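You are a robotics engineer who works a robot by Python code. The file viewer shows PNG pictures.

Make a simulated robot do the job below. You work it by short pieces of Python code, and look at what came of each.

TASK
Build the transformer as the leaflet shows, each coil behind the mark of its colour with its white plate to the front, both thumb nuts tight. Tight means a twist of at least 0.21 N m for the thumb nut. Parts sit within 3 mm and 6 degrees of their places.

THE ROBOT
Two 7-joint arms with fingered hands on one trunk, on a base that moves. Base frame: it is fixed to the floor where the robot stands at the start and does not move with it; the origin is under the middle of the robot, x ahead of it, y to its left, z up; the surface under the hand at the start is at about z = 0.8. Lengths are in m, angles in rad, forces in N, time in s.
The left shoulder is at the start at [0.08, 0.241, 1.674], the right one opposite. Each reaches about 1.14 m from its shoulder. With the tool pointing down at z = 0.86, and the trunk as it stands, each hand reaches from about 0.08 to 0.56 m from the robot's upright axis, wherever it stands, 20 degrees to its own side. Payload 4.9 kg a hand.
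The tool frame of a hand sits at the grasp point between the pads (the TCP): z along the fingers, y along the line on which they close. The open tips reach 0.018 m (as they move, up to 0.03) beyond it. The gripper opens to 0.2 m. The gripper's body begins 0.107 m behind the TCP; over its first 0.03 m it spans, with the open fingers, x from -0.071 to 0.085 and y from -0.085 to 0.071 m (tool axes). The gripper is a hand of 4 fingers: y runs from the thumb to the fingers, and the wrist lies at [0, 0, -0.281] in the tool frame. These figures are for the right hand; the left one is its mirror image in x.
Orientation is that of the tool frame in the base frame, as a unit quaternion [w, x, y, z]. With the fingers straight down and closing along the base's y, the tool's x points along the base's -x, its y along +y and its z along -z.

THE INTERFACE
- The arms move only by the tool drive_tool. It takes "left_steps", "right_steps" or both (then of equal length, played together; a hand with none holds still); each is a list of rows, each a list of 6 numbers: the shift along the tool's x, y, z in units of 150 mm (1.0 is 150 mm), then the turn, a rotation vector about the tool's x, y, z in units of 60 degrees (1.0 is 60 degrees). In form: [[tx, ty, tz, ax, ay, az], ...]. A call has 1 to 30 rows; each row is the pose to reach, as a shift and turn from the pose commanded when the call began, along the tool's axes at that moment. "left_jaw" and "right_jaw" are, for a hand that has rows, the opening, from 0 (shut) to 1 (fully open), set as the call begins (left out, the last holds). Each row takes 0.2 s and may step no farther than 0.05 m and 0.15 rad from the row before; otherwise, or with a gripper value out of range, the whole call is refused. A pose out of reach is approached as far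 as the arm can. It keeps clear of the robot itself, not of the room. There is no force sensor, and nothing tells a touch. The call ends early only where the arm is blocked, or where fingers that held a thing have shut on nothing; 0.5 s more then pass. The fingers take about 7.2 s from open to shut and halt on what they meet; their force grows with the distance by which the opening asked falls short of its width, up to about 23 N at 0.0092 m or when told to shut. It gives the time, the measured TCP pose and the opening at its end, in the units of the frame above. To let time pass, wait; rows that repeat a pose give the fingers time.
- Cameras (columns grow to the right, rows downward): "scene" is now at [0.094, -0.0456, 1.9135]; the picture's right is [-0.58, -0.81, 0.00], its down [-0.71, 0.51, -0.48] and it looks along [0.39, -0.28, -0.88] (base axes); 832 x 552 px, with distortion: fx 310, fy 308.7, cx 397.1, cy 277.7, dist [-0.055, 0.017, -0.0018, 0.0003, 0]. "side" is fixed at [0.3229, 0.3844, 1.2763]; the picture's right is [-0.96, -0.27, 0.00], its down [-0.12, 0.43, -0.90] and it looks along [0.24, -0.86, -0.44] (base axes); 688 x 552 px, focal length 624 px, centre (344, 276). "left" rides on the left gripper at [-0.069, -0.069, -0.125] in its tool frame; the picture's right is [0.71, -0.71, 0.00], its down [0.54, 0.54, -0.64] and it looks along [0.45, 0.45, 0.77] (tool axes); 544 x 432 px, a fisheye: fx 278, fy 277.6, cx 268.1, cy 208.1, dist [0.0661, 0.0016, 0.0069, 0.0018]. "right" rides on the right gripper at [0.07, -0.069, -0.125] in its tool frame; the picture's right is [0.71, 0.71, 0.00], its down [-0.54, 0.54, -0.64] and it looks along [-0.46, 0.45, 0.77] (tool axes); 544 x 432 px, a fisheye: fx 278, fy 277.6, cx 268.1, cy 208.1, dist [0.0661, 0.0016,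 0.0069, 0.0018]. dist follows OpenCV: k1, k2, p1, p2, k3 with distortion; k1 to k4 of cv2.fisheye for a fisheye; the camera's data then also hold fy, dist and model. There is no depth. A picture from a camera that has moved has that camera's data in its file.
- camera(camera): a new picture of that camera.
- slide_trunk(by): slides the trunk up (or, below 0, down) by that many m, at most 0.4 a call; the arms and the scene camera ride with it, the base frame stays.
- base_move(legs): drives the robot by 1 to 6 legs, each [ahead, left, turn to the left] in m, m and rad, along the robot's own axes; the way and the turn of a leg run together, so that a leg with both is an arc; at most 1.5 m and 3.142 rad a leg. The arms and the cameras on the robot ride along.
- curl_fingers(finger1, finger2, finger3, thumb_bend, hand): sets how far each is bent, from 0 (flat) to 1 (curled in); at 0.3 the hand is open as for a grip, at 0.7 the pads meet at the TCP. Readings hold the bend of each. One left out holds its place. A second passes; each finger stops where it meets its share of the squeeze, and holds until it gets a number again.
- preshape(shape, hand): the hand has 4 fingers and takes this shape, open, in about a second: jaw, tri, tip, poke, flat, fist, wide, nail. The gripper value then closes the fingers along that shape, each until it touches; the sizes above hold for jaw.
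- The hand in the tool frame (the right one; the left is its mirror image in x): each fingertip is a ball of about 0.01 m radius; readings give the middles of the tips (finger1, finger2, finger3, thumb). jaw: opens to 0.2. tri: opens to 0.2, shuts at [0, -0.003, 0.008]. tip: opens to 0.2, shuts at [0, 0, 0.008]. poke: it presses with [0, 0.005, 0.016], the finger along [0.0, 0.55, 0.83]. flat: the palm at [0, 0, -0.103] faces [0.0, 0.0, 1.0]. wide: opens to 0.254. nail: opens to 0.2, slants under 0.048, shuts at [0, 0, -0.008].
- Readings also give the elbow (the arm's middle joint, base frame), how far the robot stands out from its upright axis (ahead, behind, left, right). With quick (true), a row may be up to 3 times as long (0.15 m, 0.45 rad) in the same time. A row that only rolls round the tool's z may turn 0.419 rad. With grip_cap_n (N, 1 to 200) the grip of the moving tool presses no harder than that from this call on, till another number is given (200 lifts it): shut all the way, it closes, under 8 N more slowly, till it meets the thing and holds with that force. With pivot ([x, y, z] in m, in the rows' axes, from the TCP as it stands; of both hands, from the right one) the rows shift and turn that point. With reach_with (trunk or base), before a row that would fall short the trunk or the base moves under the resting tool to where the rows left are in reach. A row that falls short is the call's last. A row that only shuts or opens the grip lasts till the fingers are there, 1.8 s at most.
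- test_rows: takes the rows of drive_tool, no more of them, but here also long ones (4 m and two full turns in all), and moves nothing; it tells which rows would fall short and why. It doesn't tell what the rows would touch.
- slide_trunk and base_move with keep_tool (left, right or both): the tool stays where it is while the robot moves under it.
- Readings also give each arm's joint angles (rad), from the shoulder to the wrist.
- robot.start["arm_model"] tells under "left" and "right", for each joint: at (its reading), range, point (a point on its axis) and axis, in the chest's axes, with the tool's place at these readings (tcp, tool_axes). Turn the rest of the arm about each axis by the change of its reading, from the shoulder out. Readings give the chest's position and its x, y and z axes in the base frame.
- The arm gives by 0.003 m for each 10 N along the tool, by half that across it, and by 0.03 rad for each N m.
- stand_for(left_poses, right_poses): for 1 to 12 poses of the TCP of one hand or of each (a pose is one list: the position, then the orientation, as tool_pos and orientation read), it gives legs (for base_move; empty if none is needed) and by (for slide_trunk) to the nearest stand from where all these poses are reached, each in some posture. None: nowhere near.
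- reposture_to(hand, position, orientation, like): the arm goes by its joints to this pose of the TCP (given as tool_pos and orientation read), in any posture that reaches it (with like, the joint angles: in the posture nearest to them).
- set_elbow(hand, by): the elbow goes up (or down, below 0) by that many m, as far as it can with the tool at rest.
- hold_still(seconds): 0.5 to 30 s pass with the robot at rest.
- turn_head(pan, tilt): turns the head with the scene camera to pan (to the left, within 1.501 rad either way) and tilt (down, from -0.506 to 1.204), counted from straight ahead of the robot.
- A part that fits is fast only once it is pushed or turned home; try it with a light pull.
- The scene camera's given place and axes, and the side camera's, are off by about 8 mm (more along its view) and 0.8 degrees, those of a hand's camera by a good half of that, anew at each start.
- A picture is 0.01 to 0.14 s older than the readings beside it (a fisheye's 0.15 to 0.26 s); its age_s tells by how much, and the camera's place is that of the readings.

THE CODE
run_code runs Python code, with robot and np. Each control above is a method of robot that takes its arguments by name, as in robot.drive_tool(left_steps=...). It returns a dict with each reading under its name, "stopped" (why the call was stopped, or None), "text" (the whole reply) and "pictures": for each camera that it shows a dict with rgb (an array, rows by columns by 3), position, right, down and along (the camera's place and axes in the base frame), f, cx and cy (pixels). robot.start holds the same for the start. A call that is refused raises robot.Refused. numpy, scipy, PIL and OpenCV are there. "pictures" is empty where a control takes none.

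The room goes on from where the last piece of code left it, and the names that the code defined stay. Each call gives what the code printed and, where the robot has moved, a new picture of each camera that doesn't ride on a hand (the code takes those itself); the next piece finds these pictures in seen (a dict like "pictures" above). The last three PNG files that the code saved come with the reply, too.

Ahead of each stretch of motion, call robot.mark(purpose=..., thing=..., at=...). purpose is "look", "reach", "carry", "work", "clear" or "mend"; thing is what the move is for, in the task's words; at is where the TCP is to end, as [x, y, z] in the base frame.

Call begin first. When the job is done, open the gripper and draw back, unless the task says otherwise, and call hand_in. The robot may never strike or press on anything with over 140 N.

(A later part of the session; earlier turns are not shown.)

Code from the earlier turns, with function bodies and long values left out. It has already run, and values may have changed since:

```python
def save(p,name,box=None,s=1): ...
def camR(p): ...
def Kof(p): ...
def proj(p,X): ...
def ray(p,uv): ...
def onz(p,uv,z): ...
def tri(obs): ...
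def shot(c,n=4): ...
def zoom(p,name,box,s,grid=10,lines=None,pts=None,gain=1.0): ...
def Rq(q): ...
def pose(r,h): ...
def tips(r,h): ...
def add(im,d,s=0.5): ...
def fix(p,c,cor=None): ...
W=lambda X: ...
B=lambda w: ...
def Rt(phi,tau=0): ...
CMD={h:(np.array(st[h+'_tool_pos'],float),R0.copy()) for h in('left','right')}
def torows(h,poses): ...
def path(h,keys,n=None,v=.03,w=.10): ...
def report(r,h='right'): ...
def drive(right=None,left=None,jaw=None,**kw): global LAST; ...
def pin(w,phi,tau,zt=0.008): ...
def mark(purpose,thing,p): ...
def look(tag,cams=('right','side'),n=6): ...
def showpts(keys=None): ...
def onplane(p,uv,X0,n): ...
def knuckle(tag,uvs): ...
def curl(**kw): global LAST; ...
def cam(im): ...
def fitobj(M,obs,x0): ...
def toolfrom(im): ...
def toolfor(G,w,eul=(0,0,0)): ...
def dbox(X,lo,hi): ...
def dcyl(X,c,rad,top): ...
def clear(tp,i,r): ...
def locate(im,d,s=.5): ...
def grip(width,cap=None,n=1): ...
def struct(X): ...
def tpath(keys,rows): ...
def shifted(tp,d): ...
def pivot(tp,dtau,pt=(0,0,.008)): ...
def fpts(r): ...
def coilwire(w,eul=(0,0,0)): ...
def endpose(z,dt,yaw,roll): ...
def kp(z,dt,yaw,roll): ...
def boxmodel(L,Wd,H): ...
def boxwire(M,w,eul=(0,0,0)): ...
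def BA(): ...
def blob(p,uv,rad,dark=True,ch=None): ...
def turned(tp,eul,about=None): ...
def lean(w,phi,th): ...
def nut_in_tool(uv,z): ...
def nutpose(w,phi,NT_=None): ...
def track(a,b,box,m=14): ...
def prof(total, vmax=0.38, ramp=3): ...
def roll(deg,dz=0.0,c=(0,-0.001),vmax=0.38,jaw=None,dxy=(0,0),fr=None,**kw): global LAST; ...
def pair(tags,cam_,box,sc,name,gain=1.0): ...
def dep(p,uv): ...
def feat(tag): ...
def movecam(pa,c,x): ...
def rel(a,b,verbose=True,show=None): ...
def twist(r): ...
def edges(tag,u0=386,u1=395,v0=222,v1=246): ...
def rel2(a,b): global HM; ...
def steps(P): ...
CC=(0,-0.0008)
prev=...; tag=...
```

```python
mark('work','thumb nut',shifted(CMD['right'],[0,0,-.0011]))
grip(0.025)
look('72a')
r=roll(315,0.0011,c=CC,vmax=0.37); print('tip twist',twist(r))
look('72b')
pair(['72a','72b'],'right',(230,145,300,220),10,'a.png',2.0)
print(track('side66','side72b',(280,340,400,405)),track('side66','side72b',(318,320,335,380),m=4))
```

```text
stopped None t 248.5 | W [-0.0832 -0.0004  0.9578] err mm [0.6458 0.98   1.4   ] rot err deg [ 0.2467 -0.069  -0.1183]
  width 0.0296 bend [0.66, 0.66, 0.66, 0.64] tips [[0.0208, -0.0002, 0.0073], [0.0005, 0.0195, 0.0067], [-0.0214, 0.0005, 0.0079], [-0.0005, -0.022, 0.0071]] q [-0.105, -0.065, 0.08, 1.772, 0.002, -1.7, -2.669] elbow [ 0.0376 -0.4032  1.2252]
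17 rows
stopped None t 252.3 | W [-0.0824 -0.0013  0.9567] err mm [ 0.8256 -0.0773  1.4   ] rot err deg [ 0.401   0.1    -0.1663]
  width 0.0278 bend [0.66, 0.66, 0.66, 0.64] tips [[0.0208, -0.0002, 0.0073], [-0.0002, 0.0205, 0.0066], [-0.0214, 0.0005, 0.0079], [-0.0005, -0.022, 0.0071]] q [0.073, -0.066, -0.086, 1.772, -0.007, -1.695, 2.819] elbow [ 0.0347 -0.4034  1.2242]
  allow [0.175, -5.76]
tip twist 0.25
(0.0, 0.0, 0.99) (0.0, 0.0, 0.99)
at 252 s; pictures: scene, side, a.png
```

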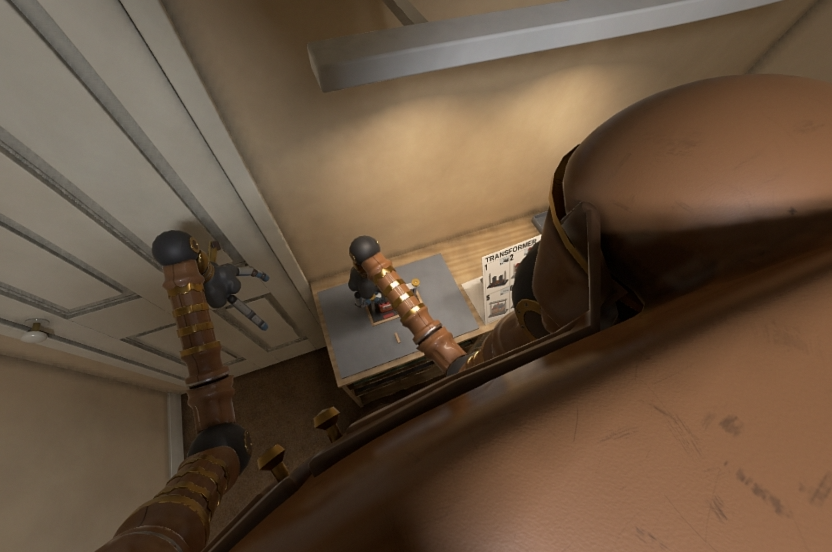

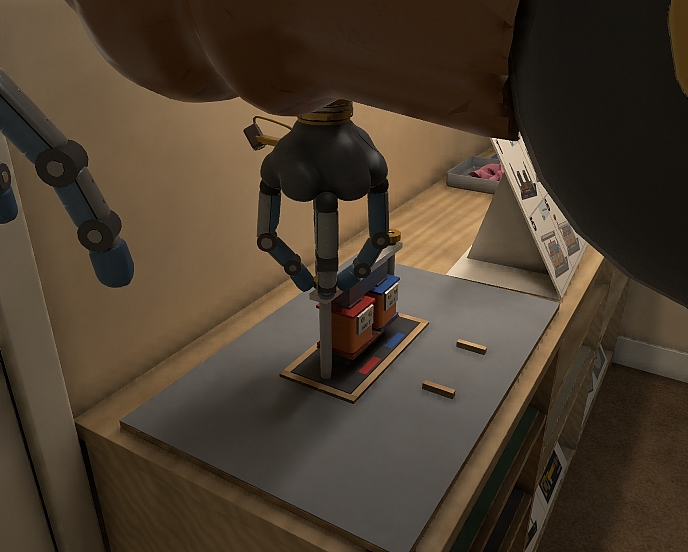

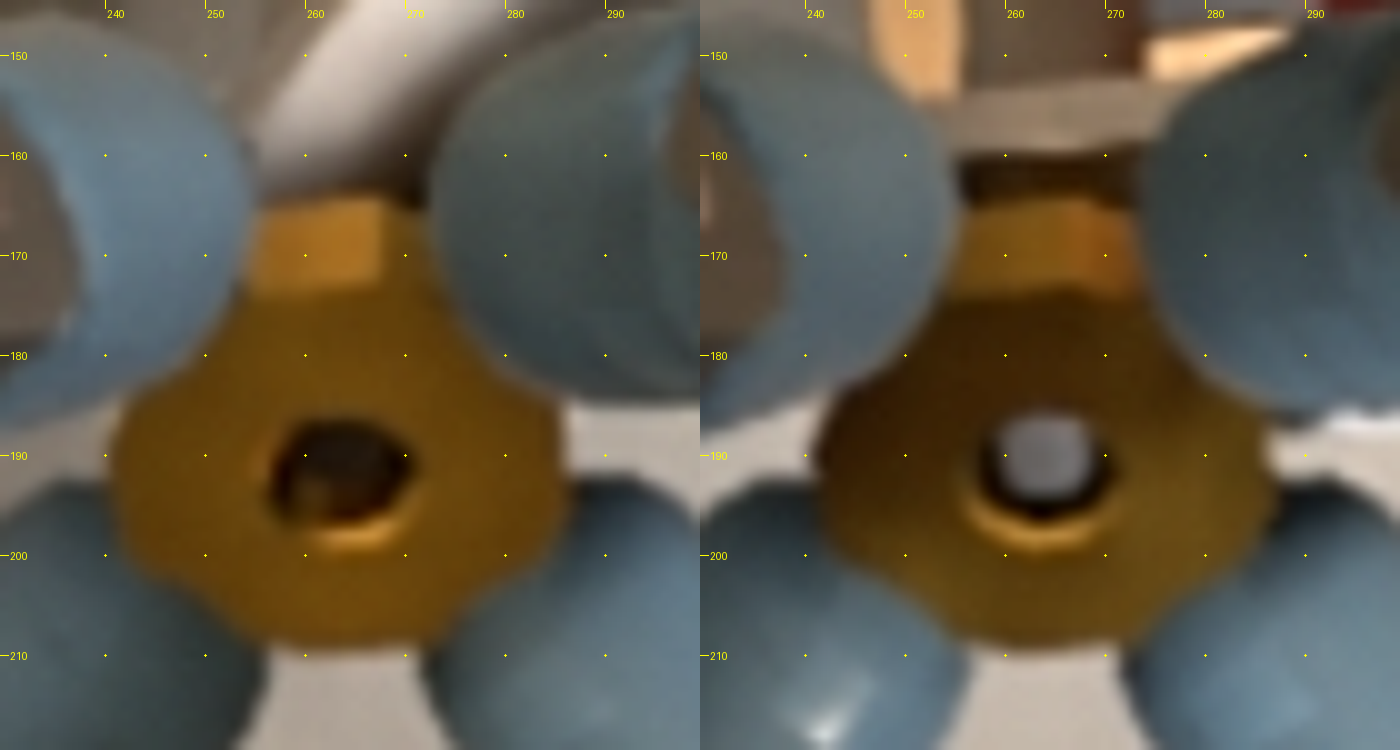

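```python
mark('work','thumb nut',CMD['right'])
grip(0.040)
look('73a')
r=roll(-322,0.0,c=CC,vmax=0.41)
h,s=look('73')
print(track('side71','side73',(316,272,333,283),m=5))
pair(['54','56','58','72b','73a'],'right',(252,180,276,202),13,'a.png',2.5)
pair(['71','73'],'side',(300,245,350,310),14,'b.png',1.6)
pair(['73'],'right',(230,145,300,220),10,'c.png',2.0)
```

```text
stopped None t 253.8 | W [-0.0822 -0.0013  0.9568] err mm [ 1.0182 -0.0235  1.5   ] rot err deg [0.5087 0.0613 0.1532]
  width 0.0393 bend [0.62, 0.62, 0.62, 0.62] tips [[0.0287, 0.0001, 0.0077], [-0.0003, 0.0291, 0.0079], [-0.0296, 0.0003, 0.0077], [0.001, -0.0299, 0.0078]] q [0.073, -0.066, -0.084, 1.772, -0.007, -1.695, 2.813] elbow [ 0.0347 -0.4034  1.2242]
16 rows
stopped None t 257.7 | W [-0.0827 -0.0017  0.9565] err mm [ 1.0219 -0.3303  1.2   ] rot err deg [0.     0.     0.0641]
  width 0.0393 bend [0.62, 0.62, 0.62, 0.62] tips [[0.0287, 0.0001, 0.0077], [-0.0003, 0.0291, 0.0079], [-0.0296, 0.0003, 0.0077], [0.001, -0.0299, 0.0078]] q [-0.105, -0.063, 0.08, 1.766, 0.003, -1.702, -2.791] elbow [ 0.0384 -0.4045  1.2242]
  allow [5.76, -0.175]
(-0.25, 0.875, 0.84)
at 258 s; pictures: scene, side, a.png, b.png, c.png
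```

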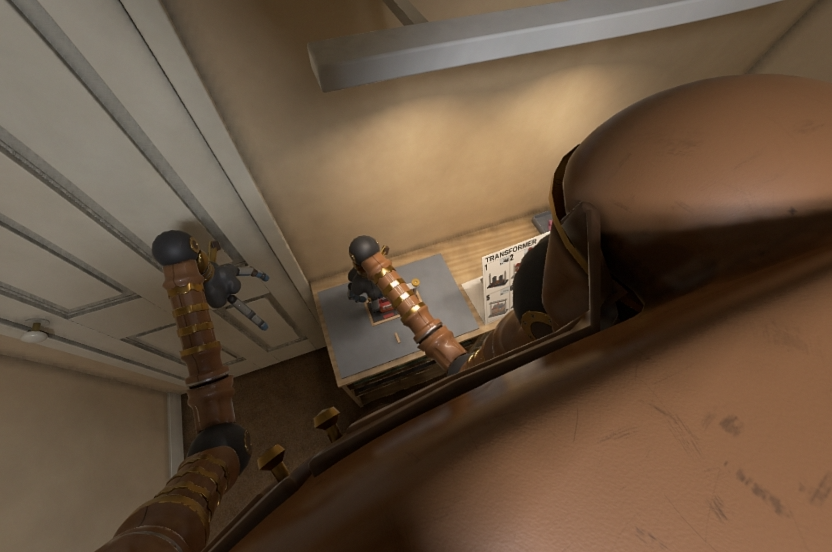

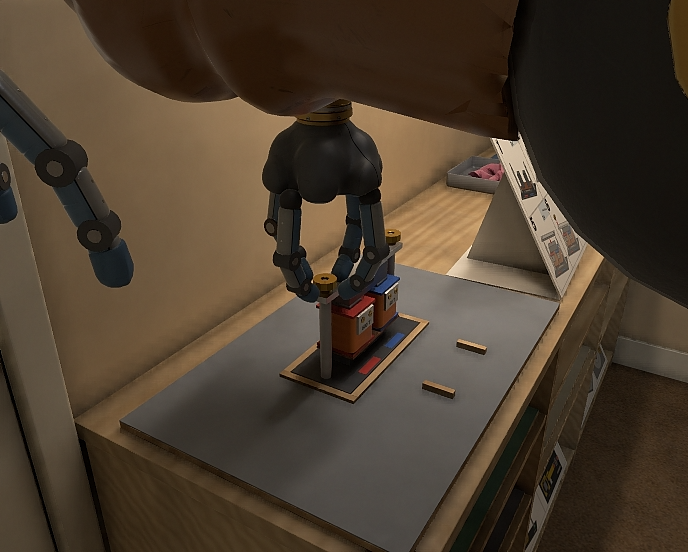

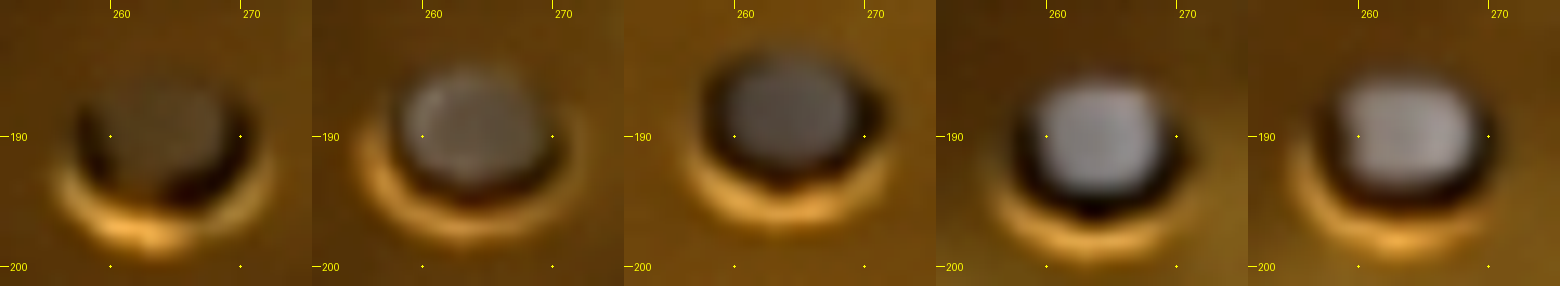

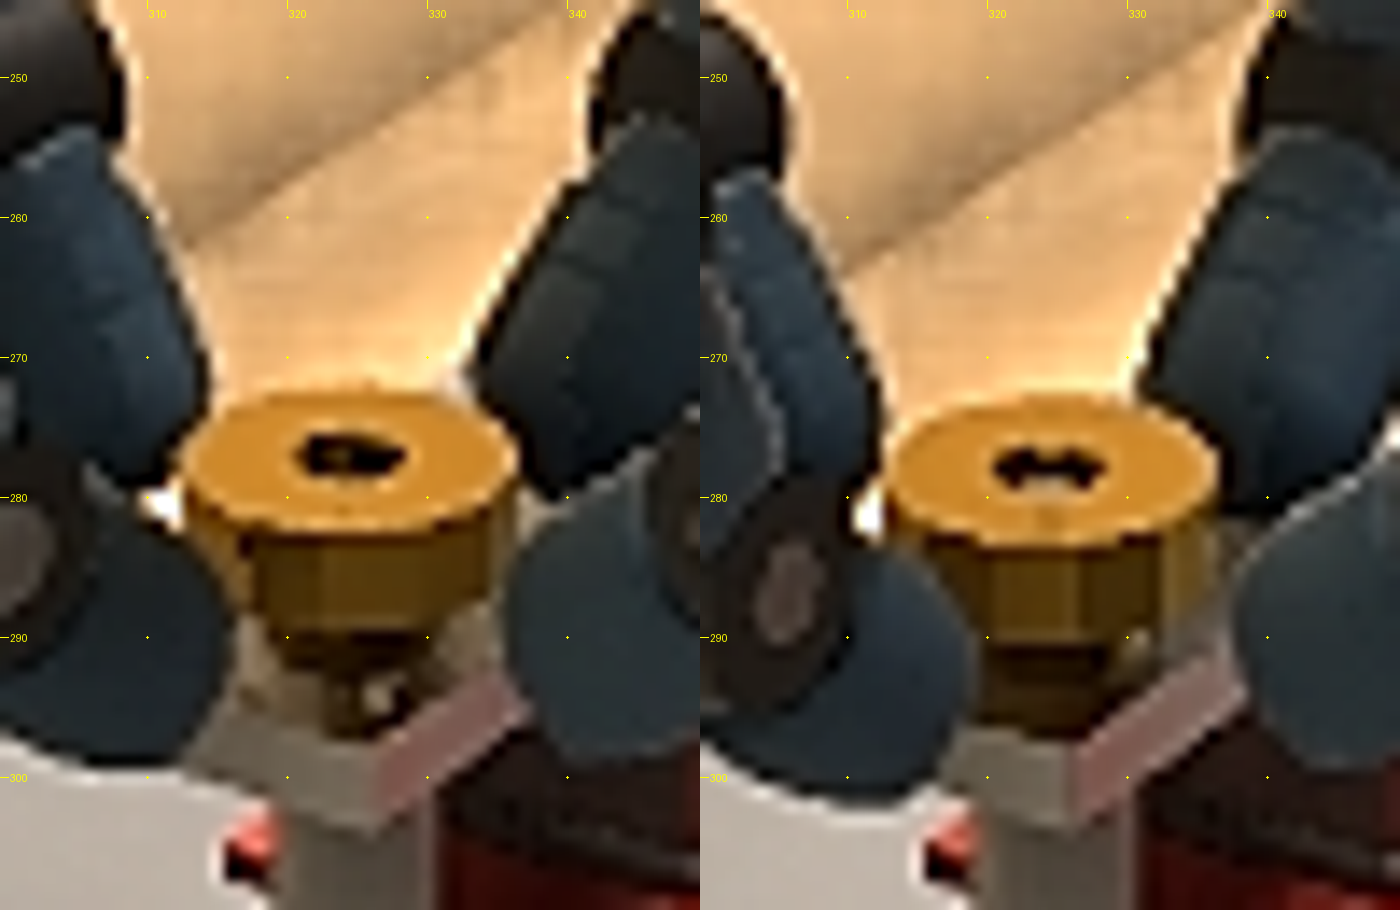

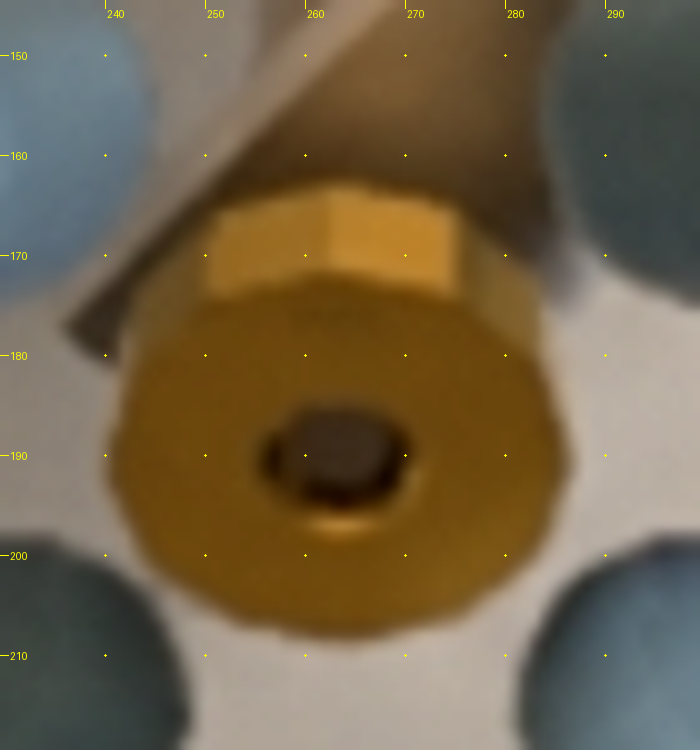

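```python
mark('work','thumb nut',CMD['right'])
r=grip(0.024); print('tip twist',twist(r))
look('74a')
r=roll(113,0.0,c=CC,vmax=0.25); print('tip twist',twist(r))
look('74')
pair(['74a','74'],'right',(230,145,300,220),10,'a.png',2.0)
pair(['73','74'],'side',(300,245,350,310),14,'b.png',1.6)
print(track('side66','side74',(280,340,400,405)),track('side66','side74',(318,320,335,380),m=4))
```

```text
stopped None t 258.8 | W [-0.0843 -0.0008  0.956 ] err mm [-0.5801  0.5717  0.7   ] rot err deg [ 0.      0.     -0.1889]
  width 0.0262 bend [0.66, 0.66, 0.66, 0.65] tips [[0.0211, 0.0003, 0.0069], [-0.0005, 0.0206, 0.0071], [-0.0209, -0.0001, 0.0069], [0.0003, -0.0228, 0.0088]] q [-0.105, -0.063, 0.08, 1.766, 0.003, -1.702, -2.787] elbow [ 0.0367 -0.4005  1.2253]
tip twist -0.3
10 rows
stopped None t 261.2 | W [-0.0836 -0.0005  0.9574] err mm [ 0.8406 -0.2662  2.1   ] rot err deg [ 0.1038 -0.1245 -0.1135]
  width 0.0262 bend [0.66, 0.66, 0.66, 0.65] tips [[0.0213, 0.0007, 0.0066], [-0.0005, 0.0206, 0.0071], [-0.0209, -0.0001, 0.0069], [0.0003, -0.0228, 0.0088]] q [-0.044, -0.059, 0.021, 1.765, -0.003, -1.698, -0.819] elbow [ 0.0337 -0.4009  1.2248]
  allow [3.84, -2.094]
tip twist -0.4
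(0.0, 0.0, 0.99) (0.0, 0.0, 0.99)
at 261 s; pictures: scene, side, a.png, b.png
```

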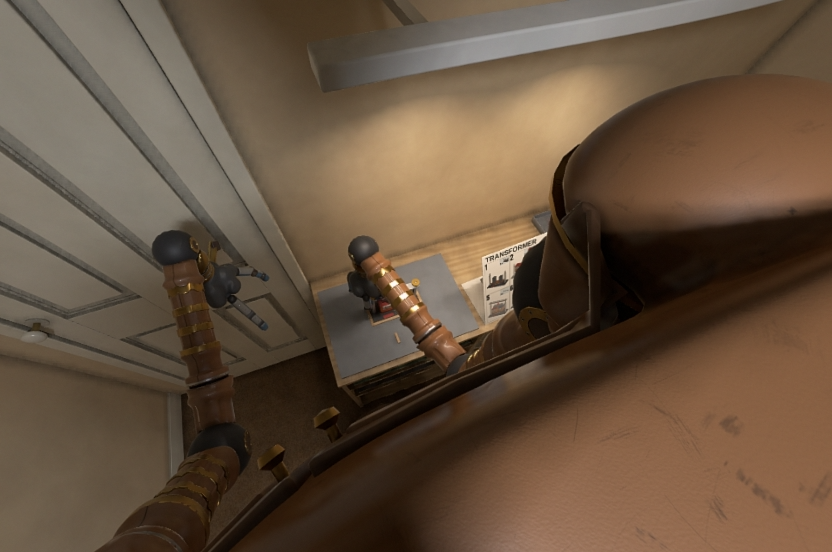

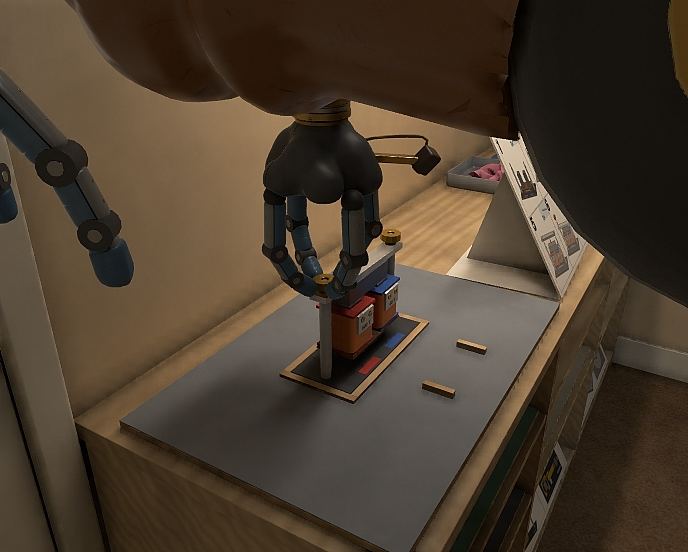

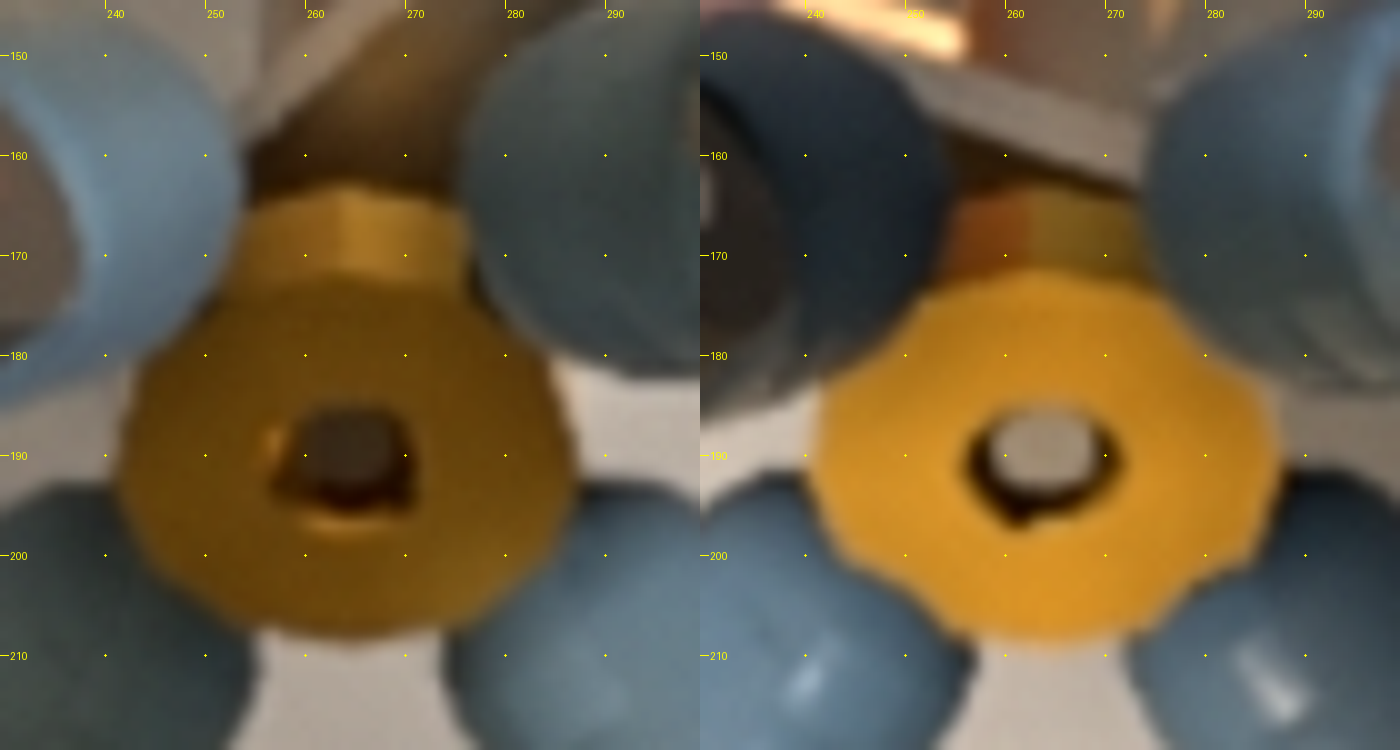

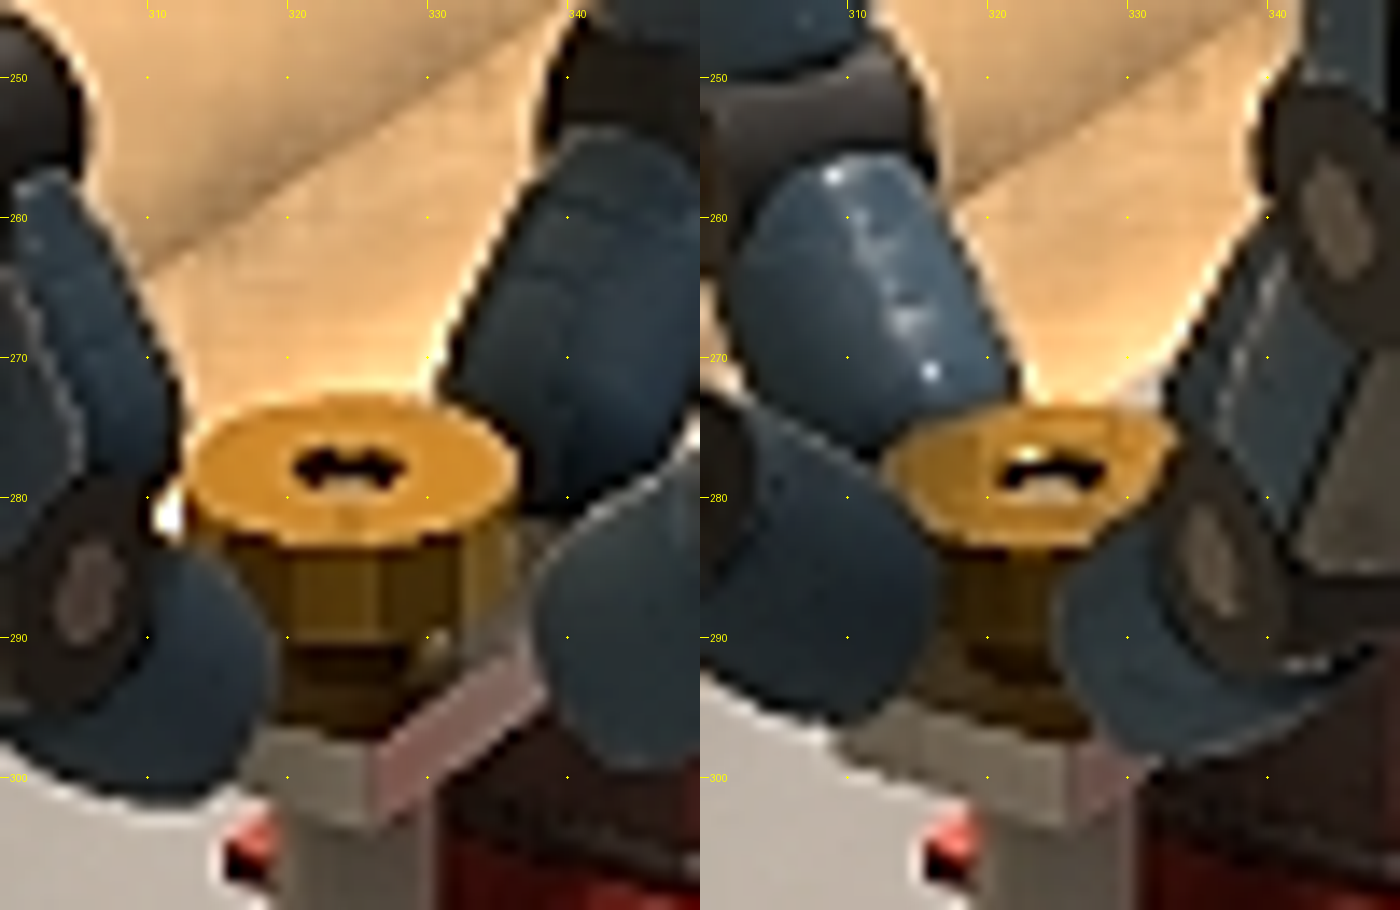

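```python
r=roll(100,0.0003,c=CC,vmax=0.25); print('tip twist',twist(r))
look('75')
pair(['74','75'],'right',(230,145,300,220),10,'a.png',2.0)
pair(['74','75'],'side',(300,245,350,310),14,'b.png',1.6)
print(track('side66','side75',(280,340,400,405)),track('side66','side75',(318,320,335,380),m=4))
```

```text
9 rows
stopped None t 263.5 | W [-0.0836  0.0007  0.9555] err mm [-0.3827  0.6737  0.5   ] rot err deg [ 0.3189 -0.0573 -0.1014]
  width 0.0259 bend [0.66, 0.66, 0.66, 0.65] tips [[0.0206, -0.0012, 0.0067], [-0.0005, 0.0213, 0.0074], [-0.0209, -0.0001, 0.0069], [0.0003, -0.0228, 0.0088]] q [0.012, -0.063, -0.03, 1.766, -0.005, -1.696, 0.92] elbow [ 0.0377 -0.401   1.2262]
  allow [2.094, -3.84]
tip twist 0.07499999999999997
(0.0, 0.0, 0.99) (0.0, 0.125, 0.99)
at 263 s; pictures: scene, side, a.png, b.png
```

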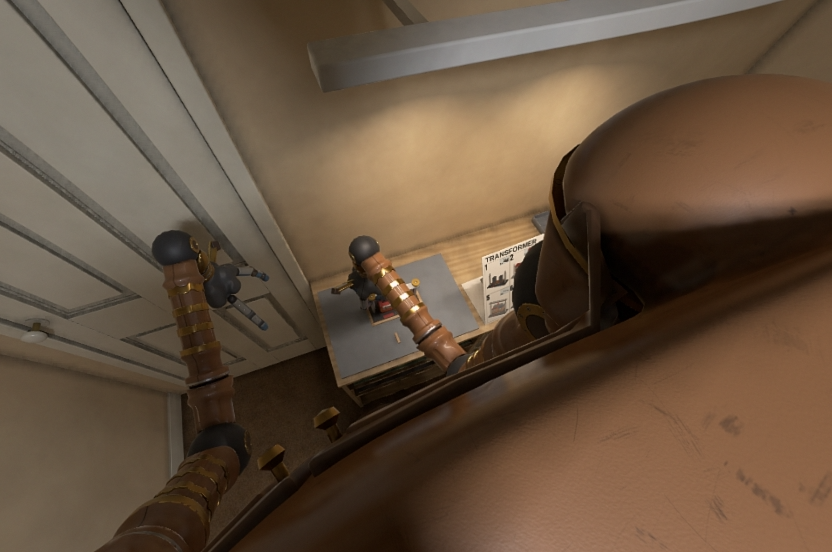

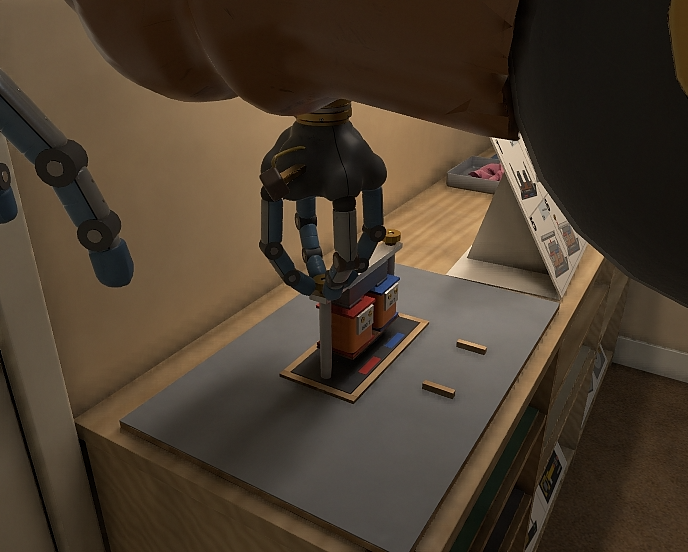

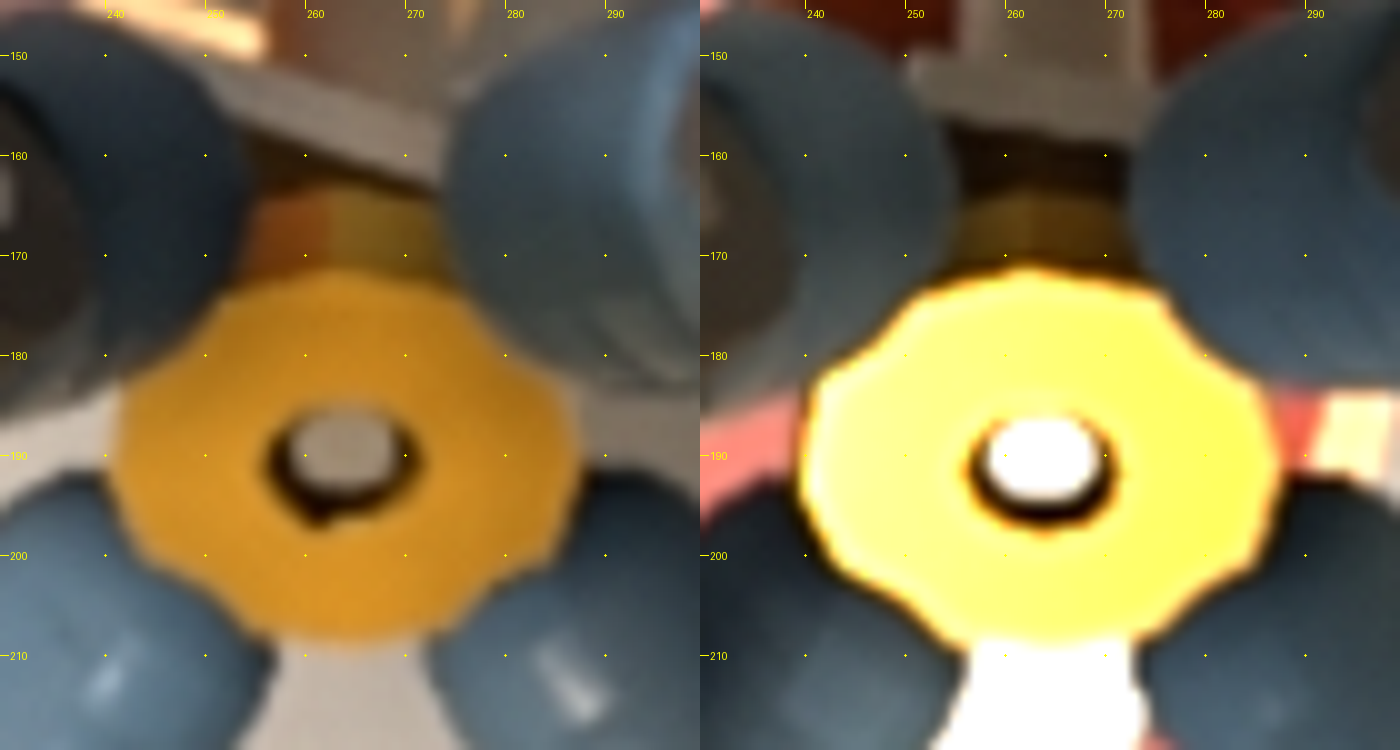

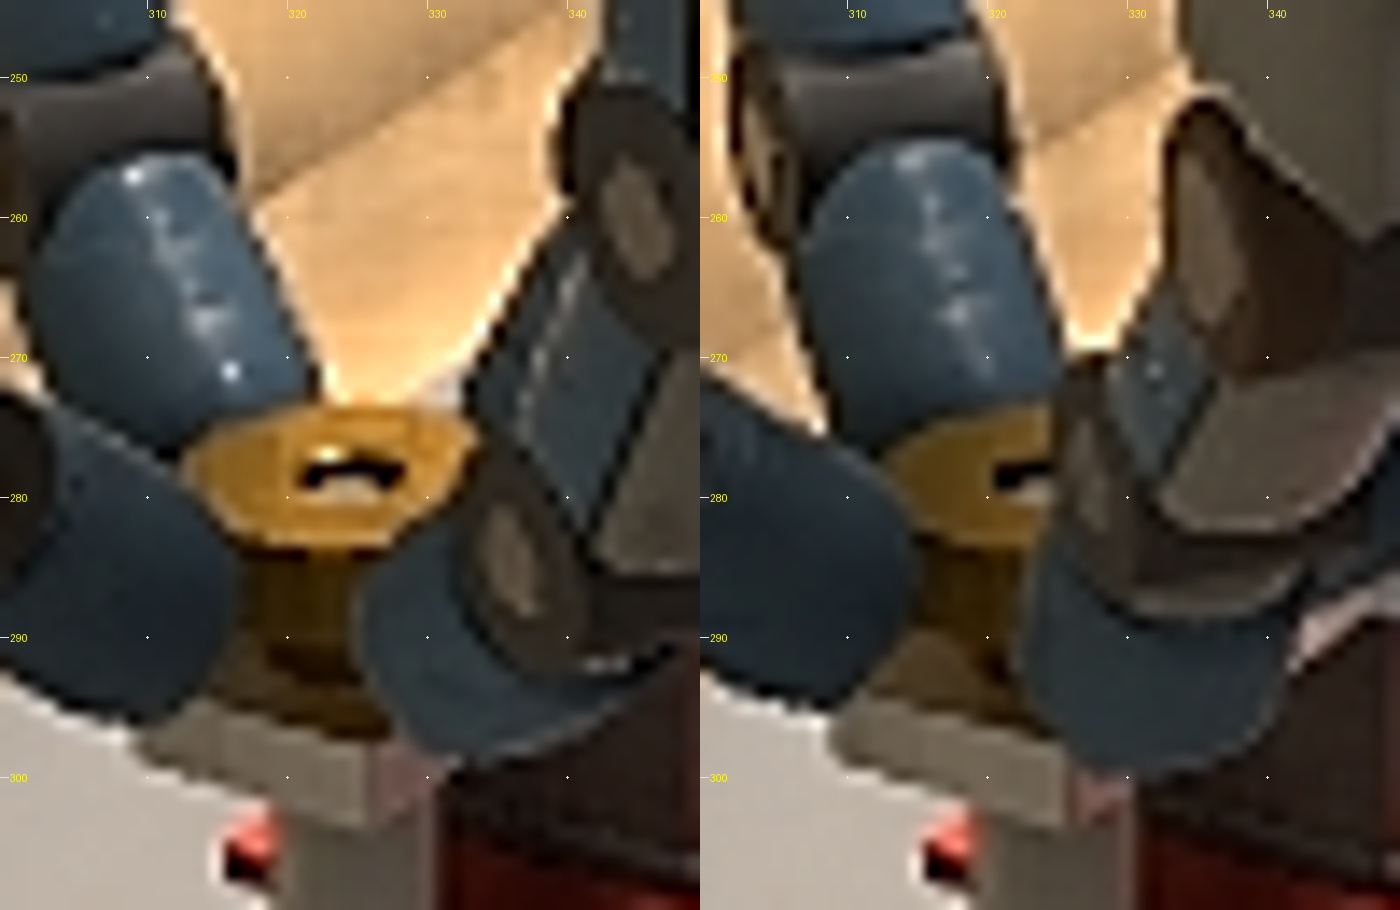

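```python
mark('work','thumb nut',CMD['right'])
r=grip(0.016,cap=200); print('tip twist',twist(r))
look('76a')
r=roll(62,0.0,c=CC,fr=np.r_[prof(np.radians(62),0.13),1]); print('tip twist',twist(r))
look('76')
pair(['76a','76'],'right',(230,145,300,220),10,'a.png',1.5)
pair(['76a','76'],'side',(300,245,350,310),14,'b.png',1.6)
print(track('side66','side76',(280,340,400,405)),track('side66','side76',(318,320,335,380),m=4))
```

```text
stopped None t 264.0 | W [-0.0846 -0.0003  0.9549] err mm [-1.35   -0.3234 -0.1   ] rot err deg [ 0.225  -0.1228  0.0445]
  width 0.0265 bend [0.67, 0.67, 0.66, 0.65] tips [[0.0197, 0.0007, 0.0078], [0.0002, 0.0206, 0.007], [-0.0207, -0.0003, 0.0066], [-0.0002, -0.0207, 0.0076]] q [0.012, -0.063, -0.03, 1.765, -0.005, -1.695, 0.916] elbow [ 0.0337 -0.4033  1.2255]
tip twist -0.15
12 rows
stopped None t 266.9 | W [-0.0841 -0.0002  0.9547] err mm [-1.1904  0.5697 -0.3   ] rot err deg [0.     0.     0.6589]
  width 0.0266 bend [0.67, 0.67, 0.67, 0.65] tips [[0.0197, -0.0039, 0.0062], [0.0031, 0.0193, 0.0063], [-0.0207, 0.004, 0.0067], [-0.0002, -0.0207, 0.0076]] q [0.049, -0.061, -0.058, 1.763, -0.002, -1.698, 1.983] elbow [ 0.0349 -0.4035  1.2247]
  allow [0.873, -4.887]
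tip twist 2.8
(0.0, 0.0, 1.0) (-0.125, 0.125, 0.99)
at 267 s; pictures: scene, side, a.png, b.png
```

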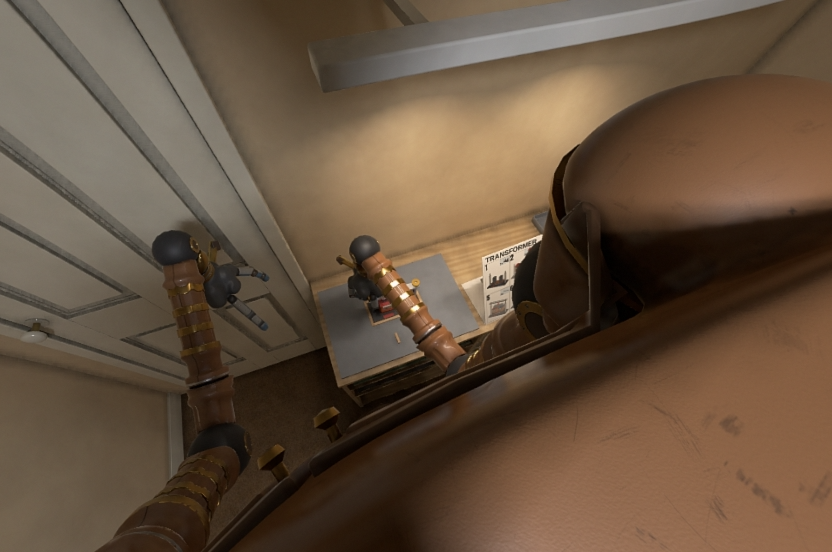

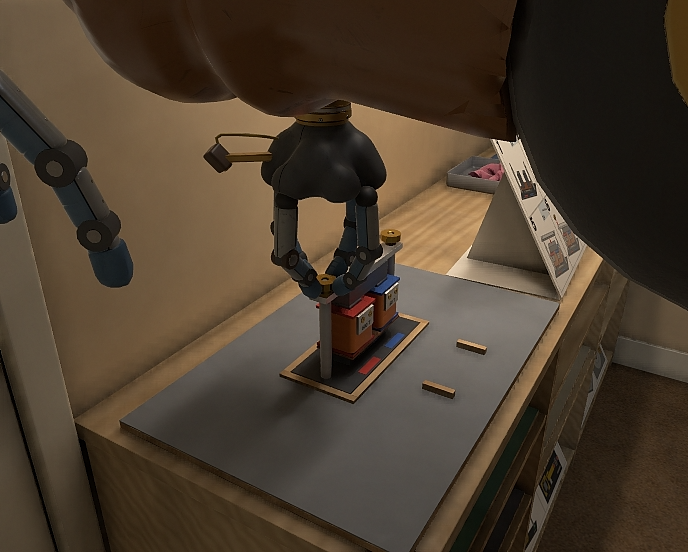

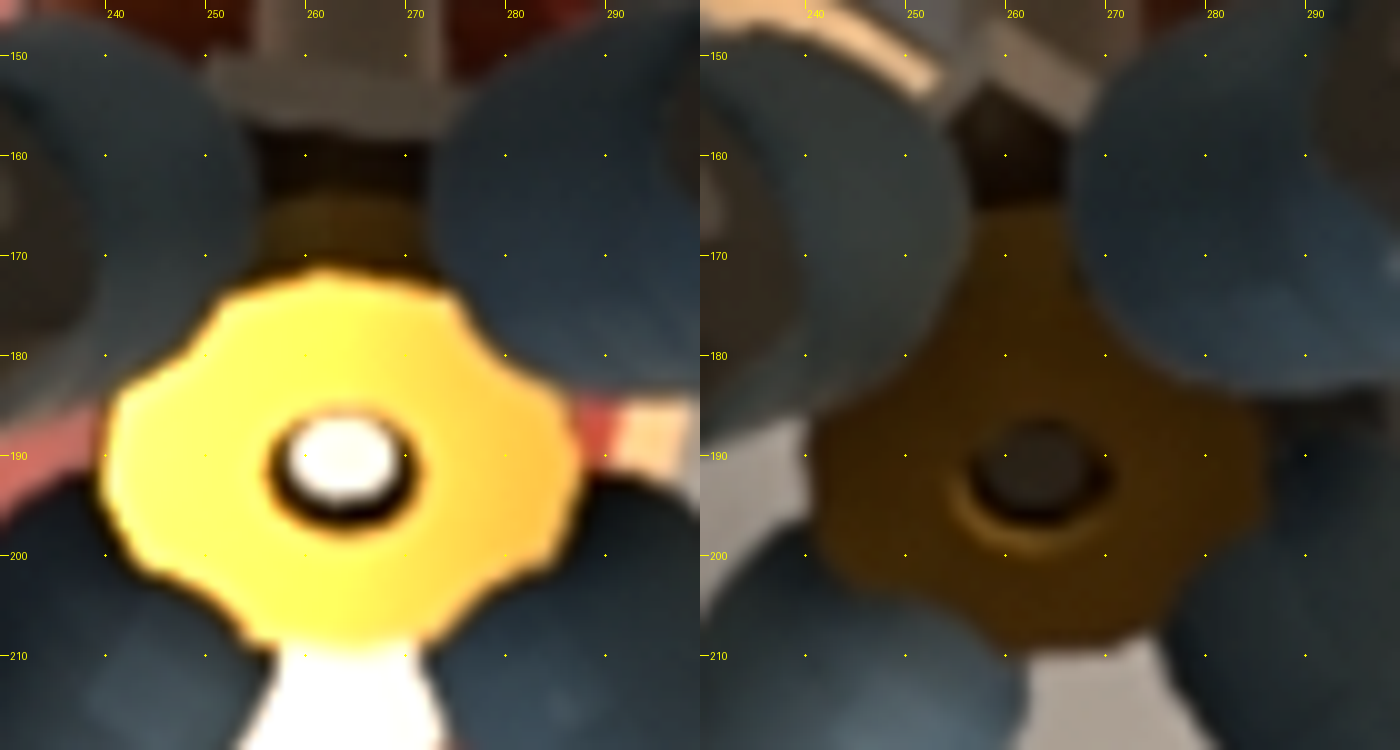

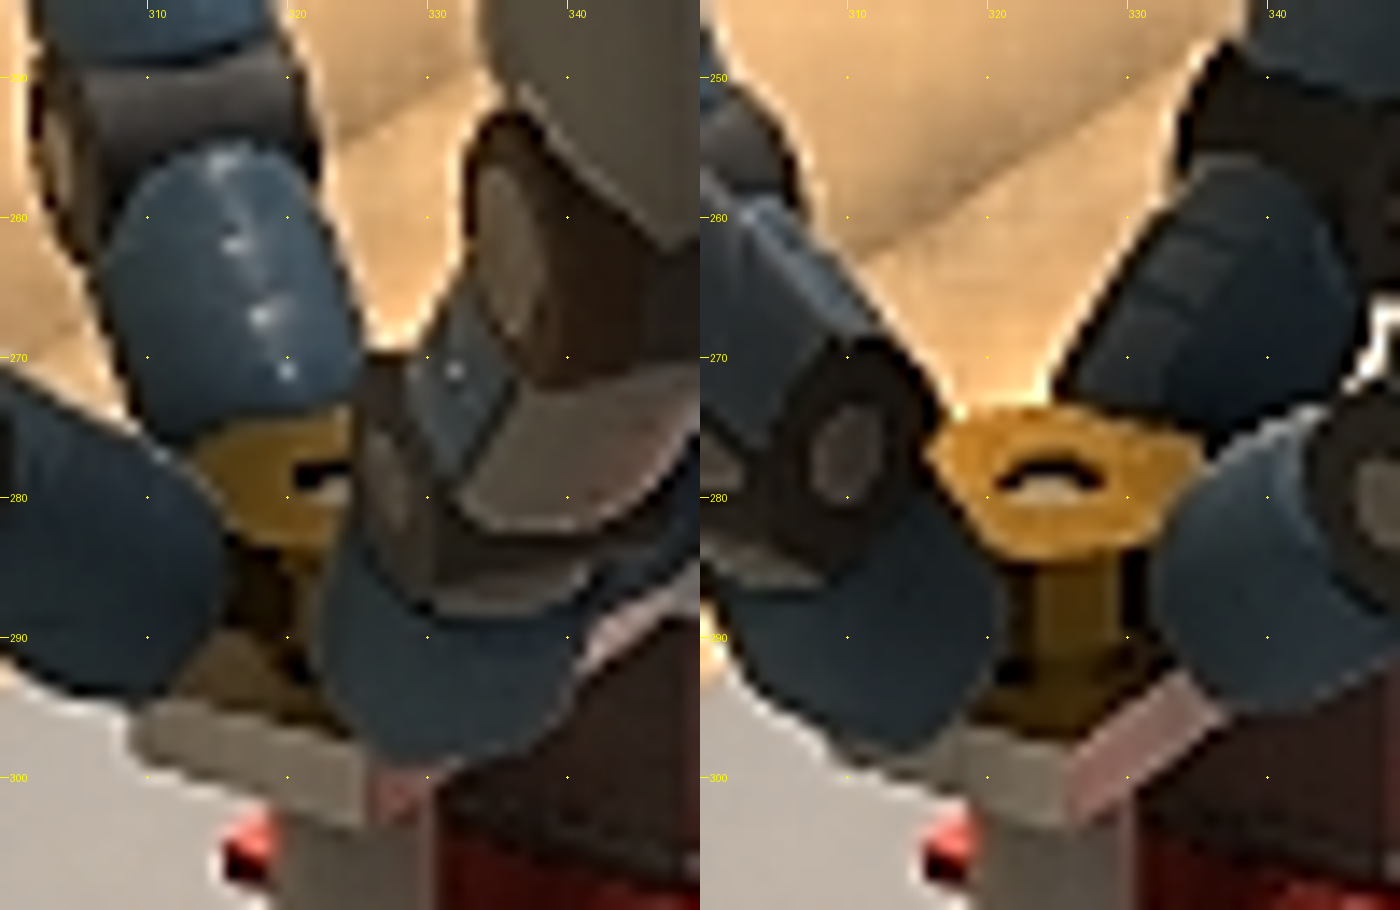

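```python
r=roll(14,0.0,c=CC,fr=np.r_[prof(np.radians(14),0.08),1]); print('tip twist',twist(r))
look('77')
pair(['76','77'],'right',(230,145,300,220),10,'a.png',2.5)
pair(['76','77'],'side',(300,245,350,310),14,'b.png',1.6)
print(track('side66','side77',(280,340,400,405)),track('side66','side77',(318,320,335,380),m=4),track('side66','side77',(380,227,402,245),m=4))
```

```text
7 rows
stopped None t 268.8 | W [-0.0852 -0.0038  0.9582] err mm [-2.2048 -2.8622  3.2   ] rot err deg [-0.2352 -0.1016  0.4199]
  width 0.0231 bend [0.73, 0.74, 0.71, 0.65] tips [[0.0071, 0.0179, -0.0011], [-0.0125, 0.0054, -0.0012], [-0.0103, -0.0087, 0.0023], [0.0002, -0.0203, 0.0072]] q [0.052, -0.063, -0.07, 1.77, -0.003, -1.71, 2.236] elbow [ 0.0349 -0.4035  1.2247]
  allow [0.698, -5.236]
tip twist -9.825
(-0.125, 0.0, 0.99) (-0.25, 0.0, 0.98) (0.125, 0.125, 0.9)
at 269 s; pictures: scene, side, a.png, b.png
```

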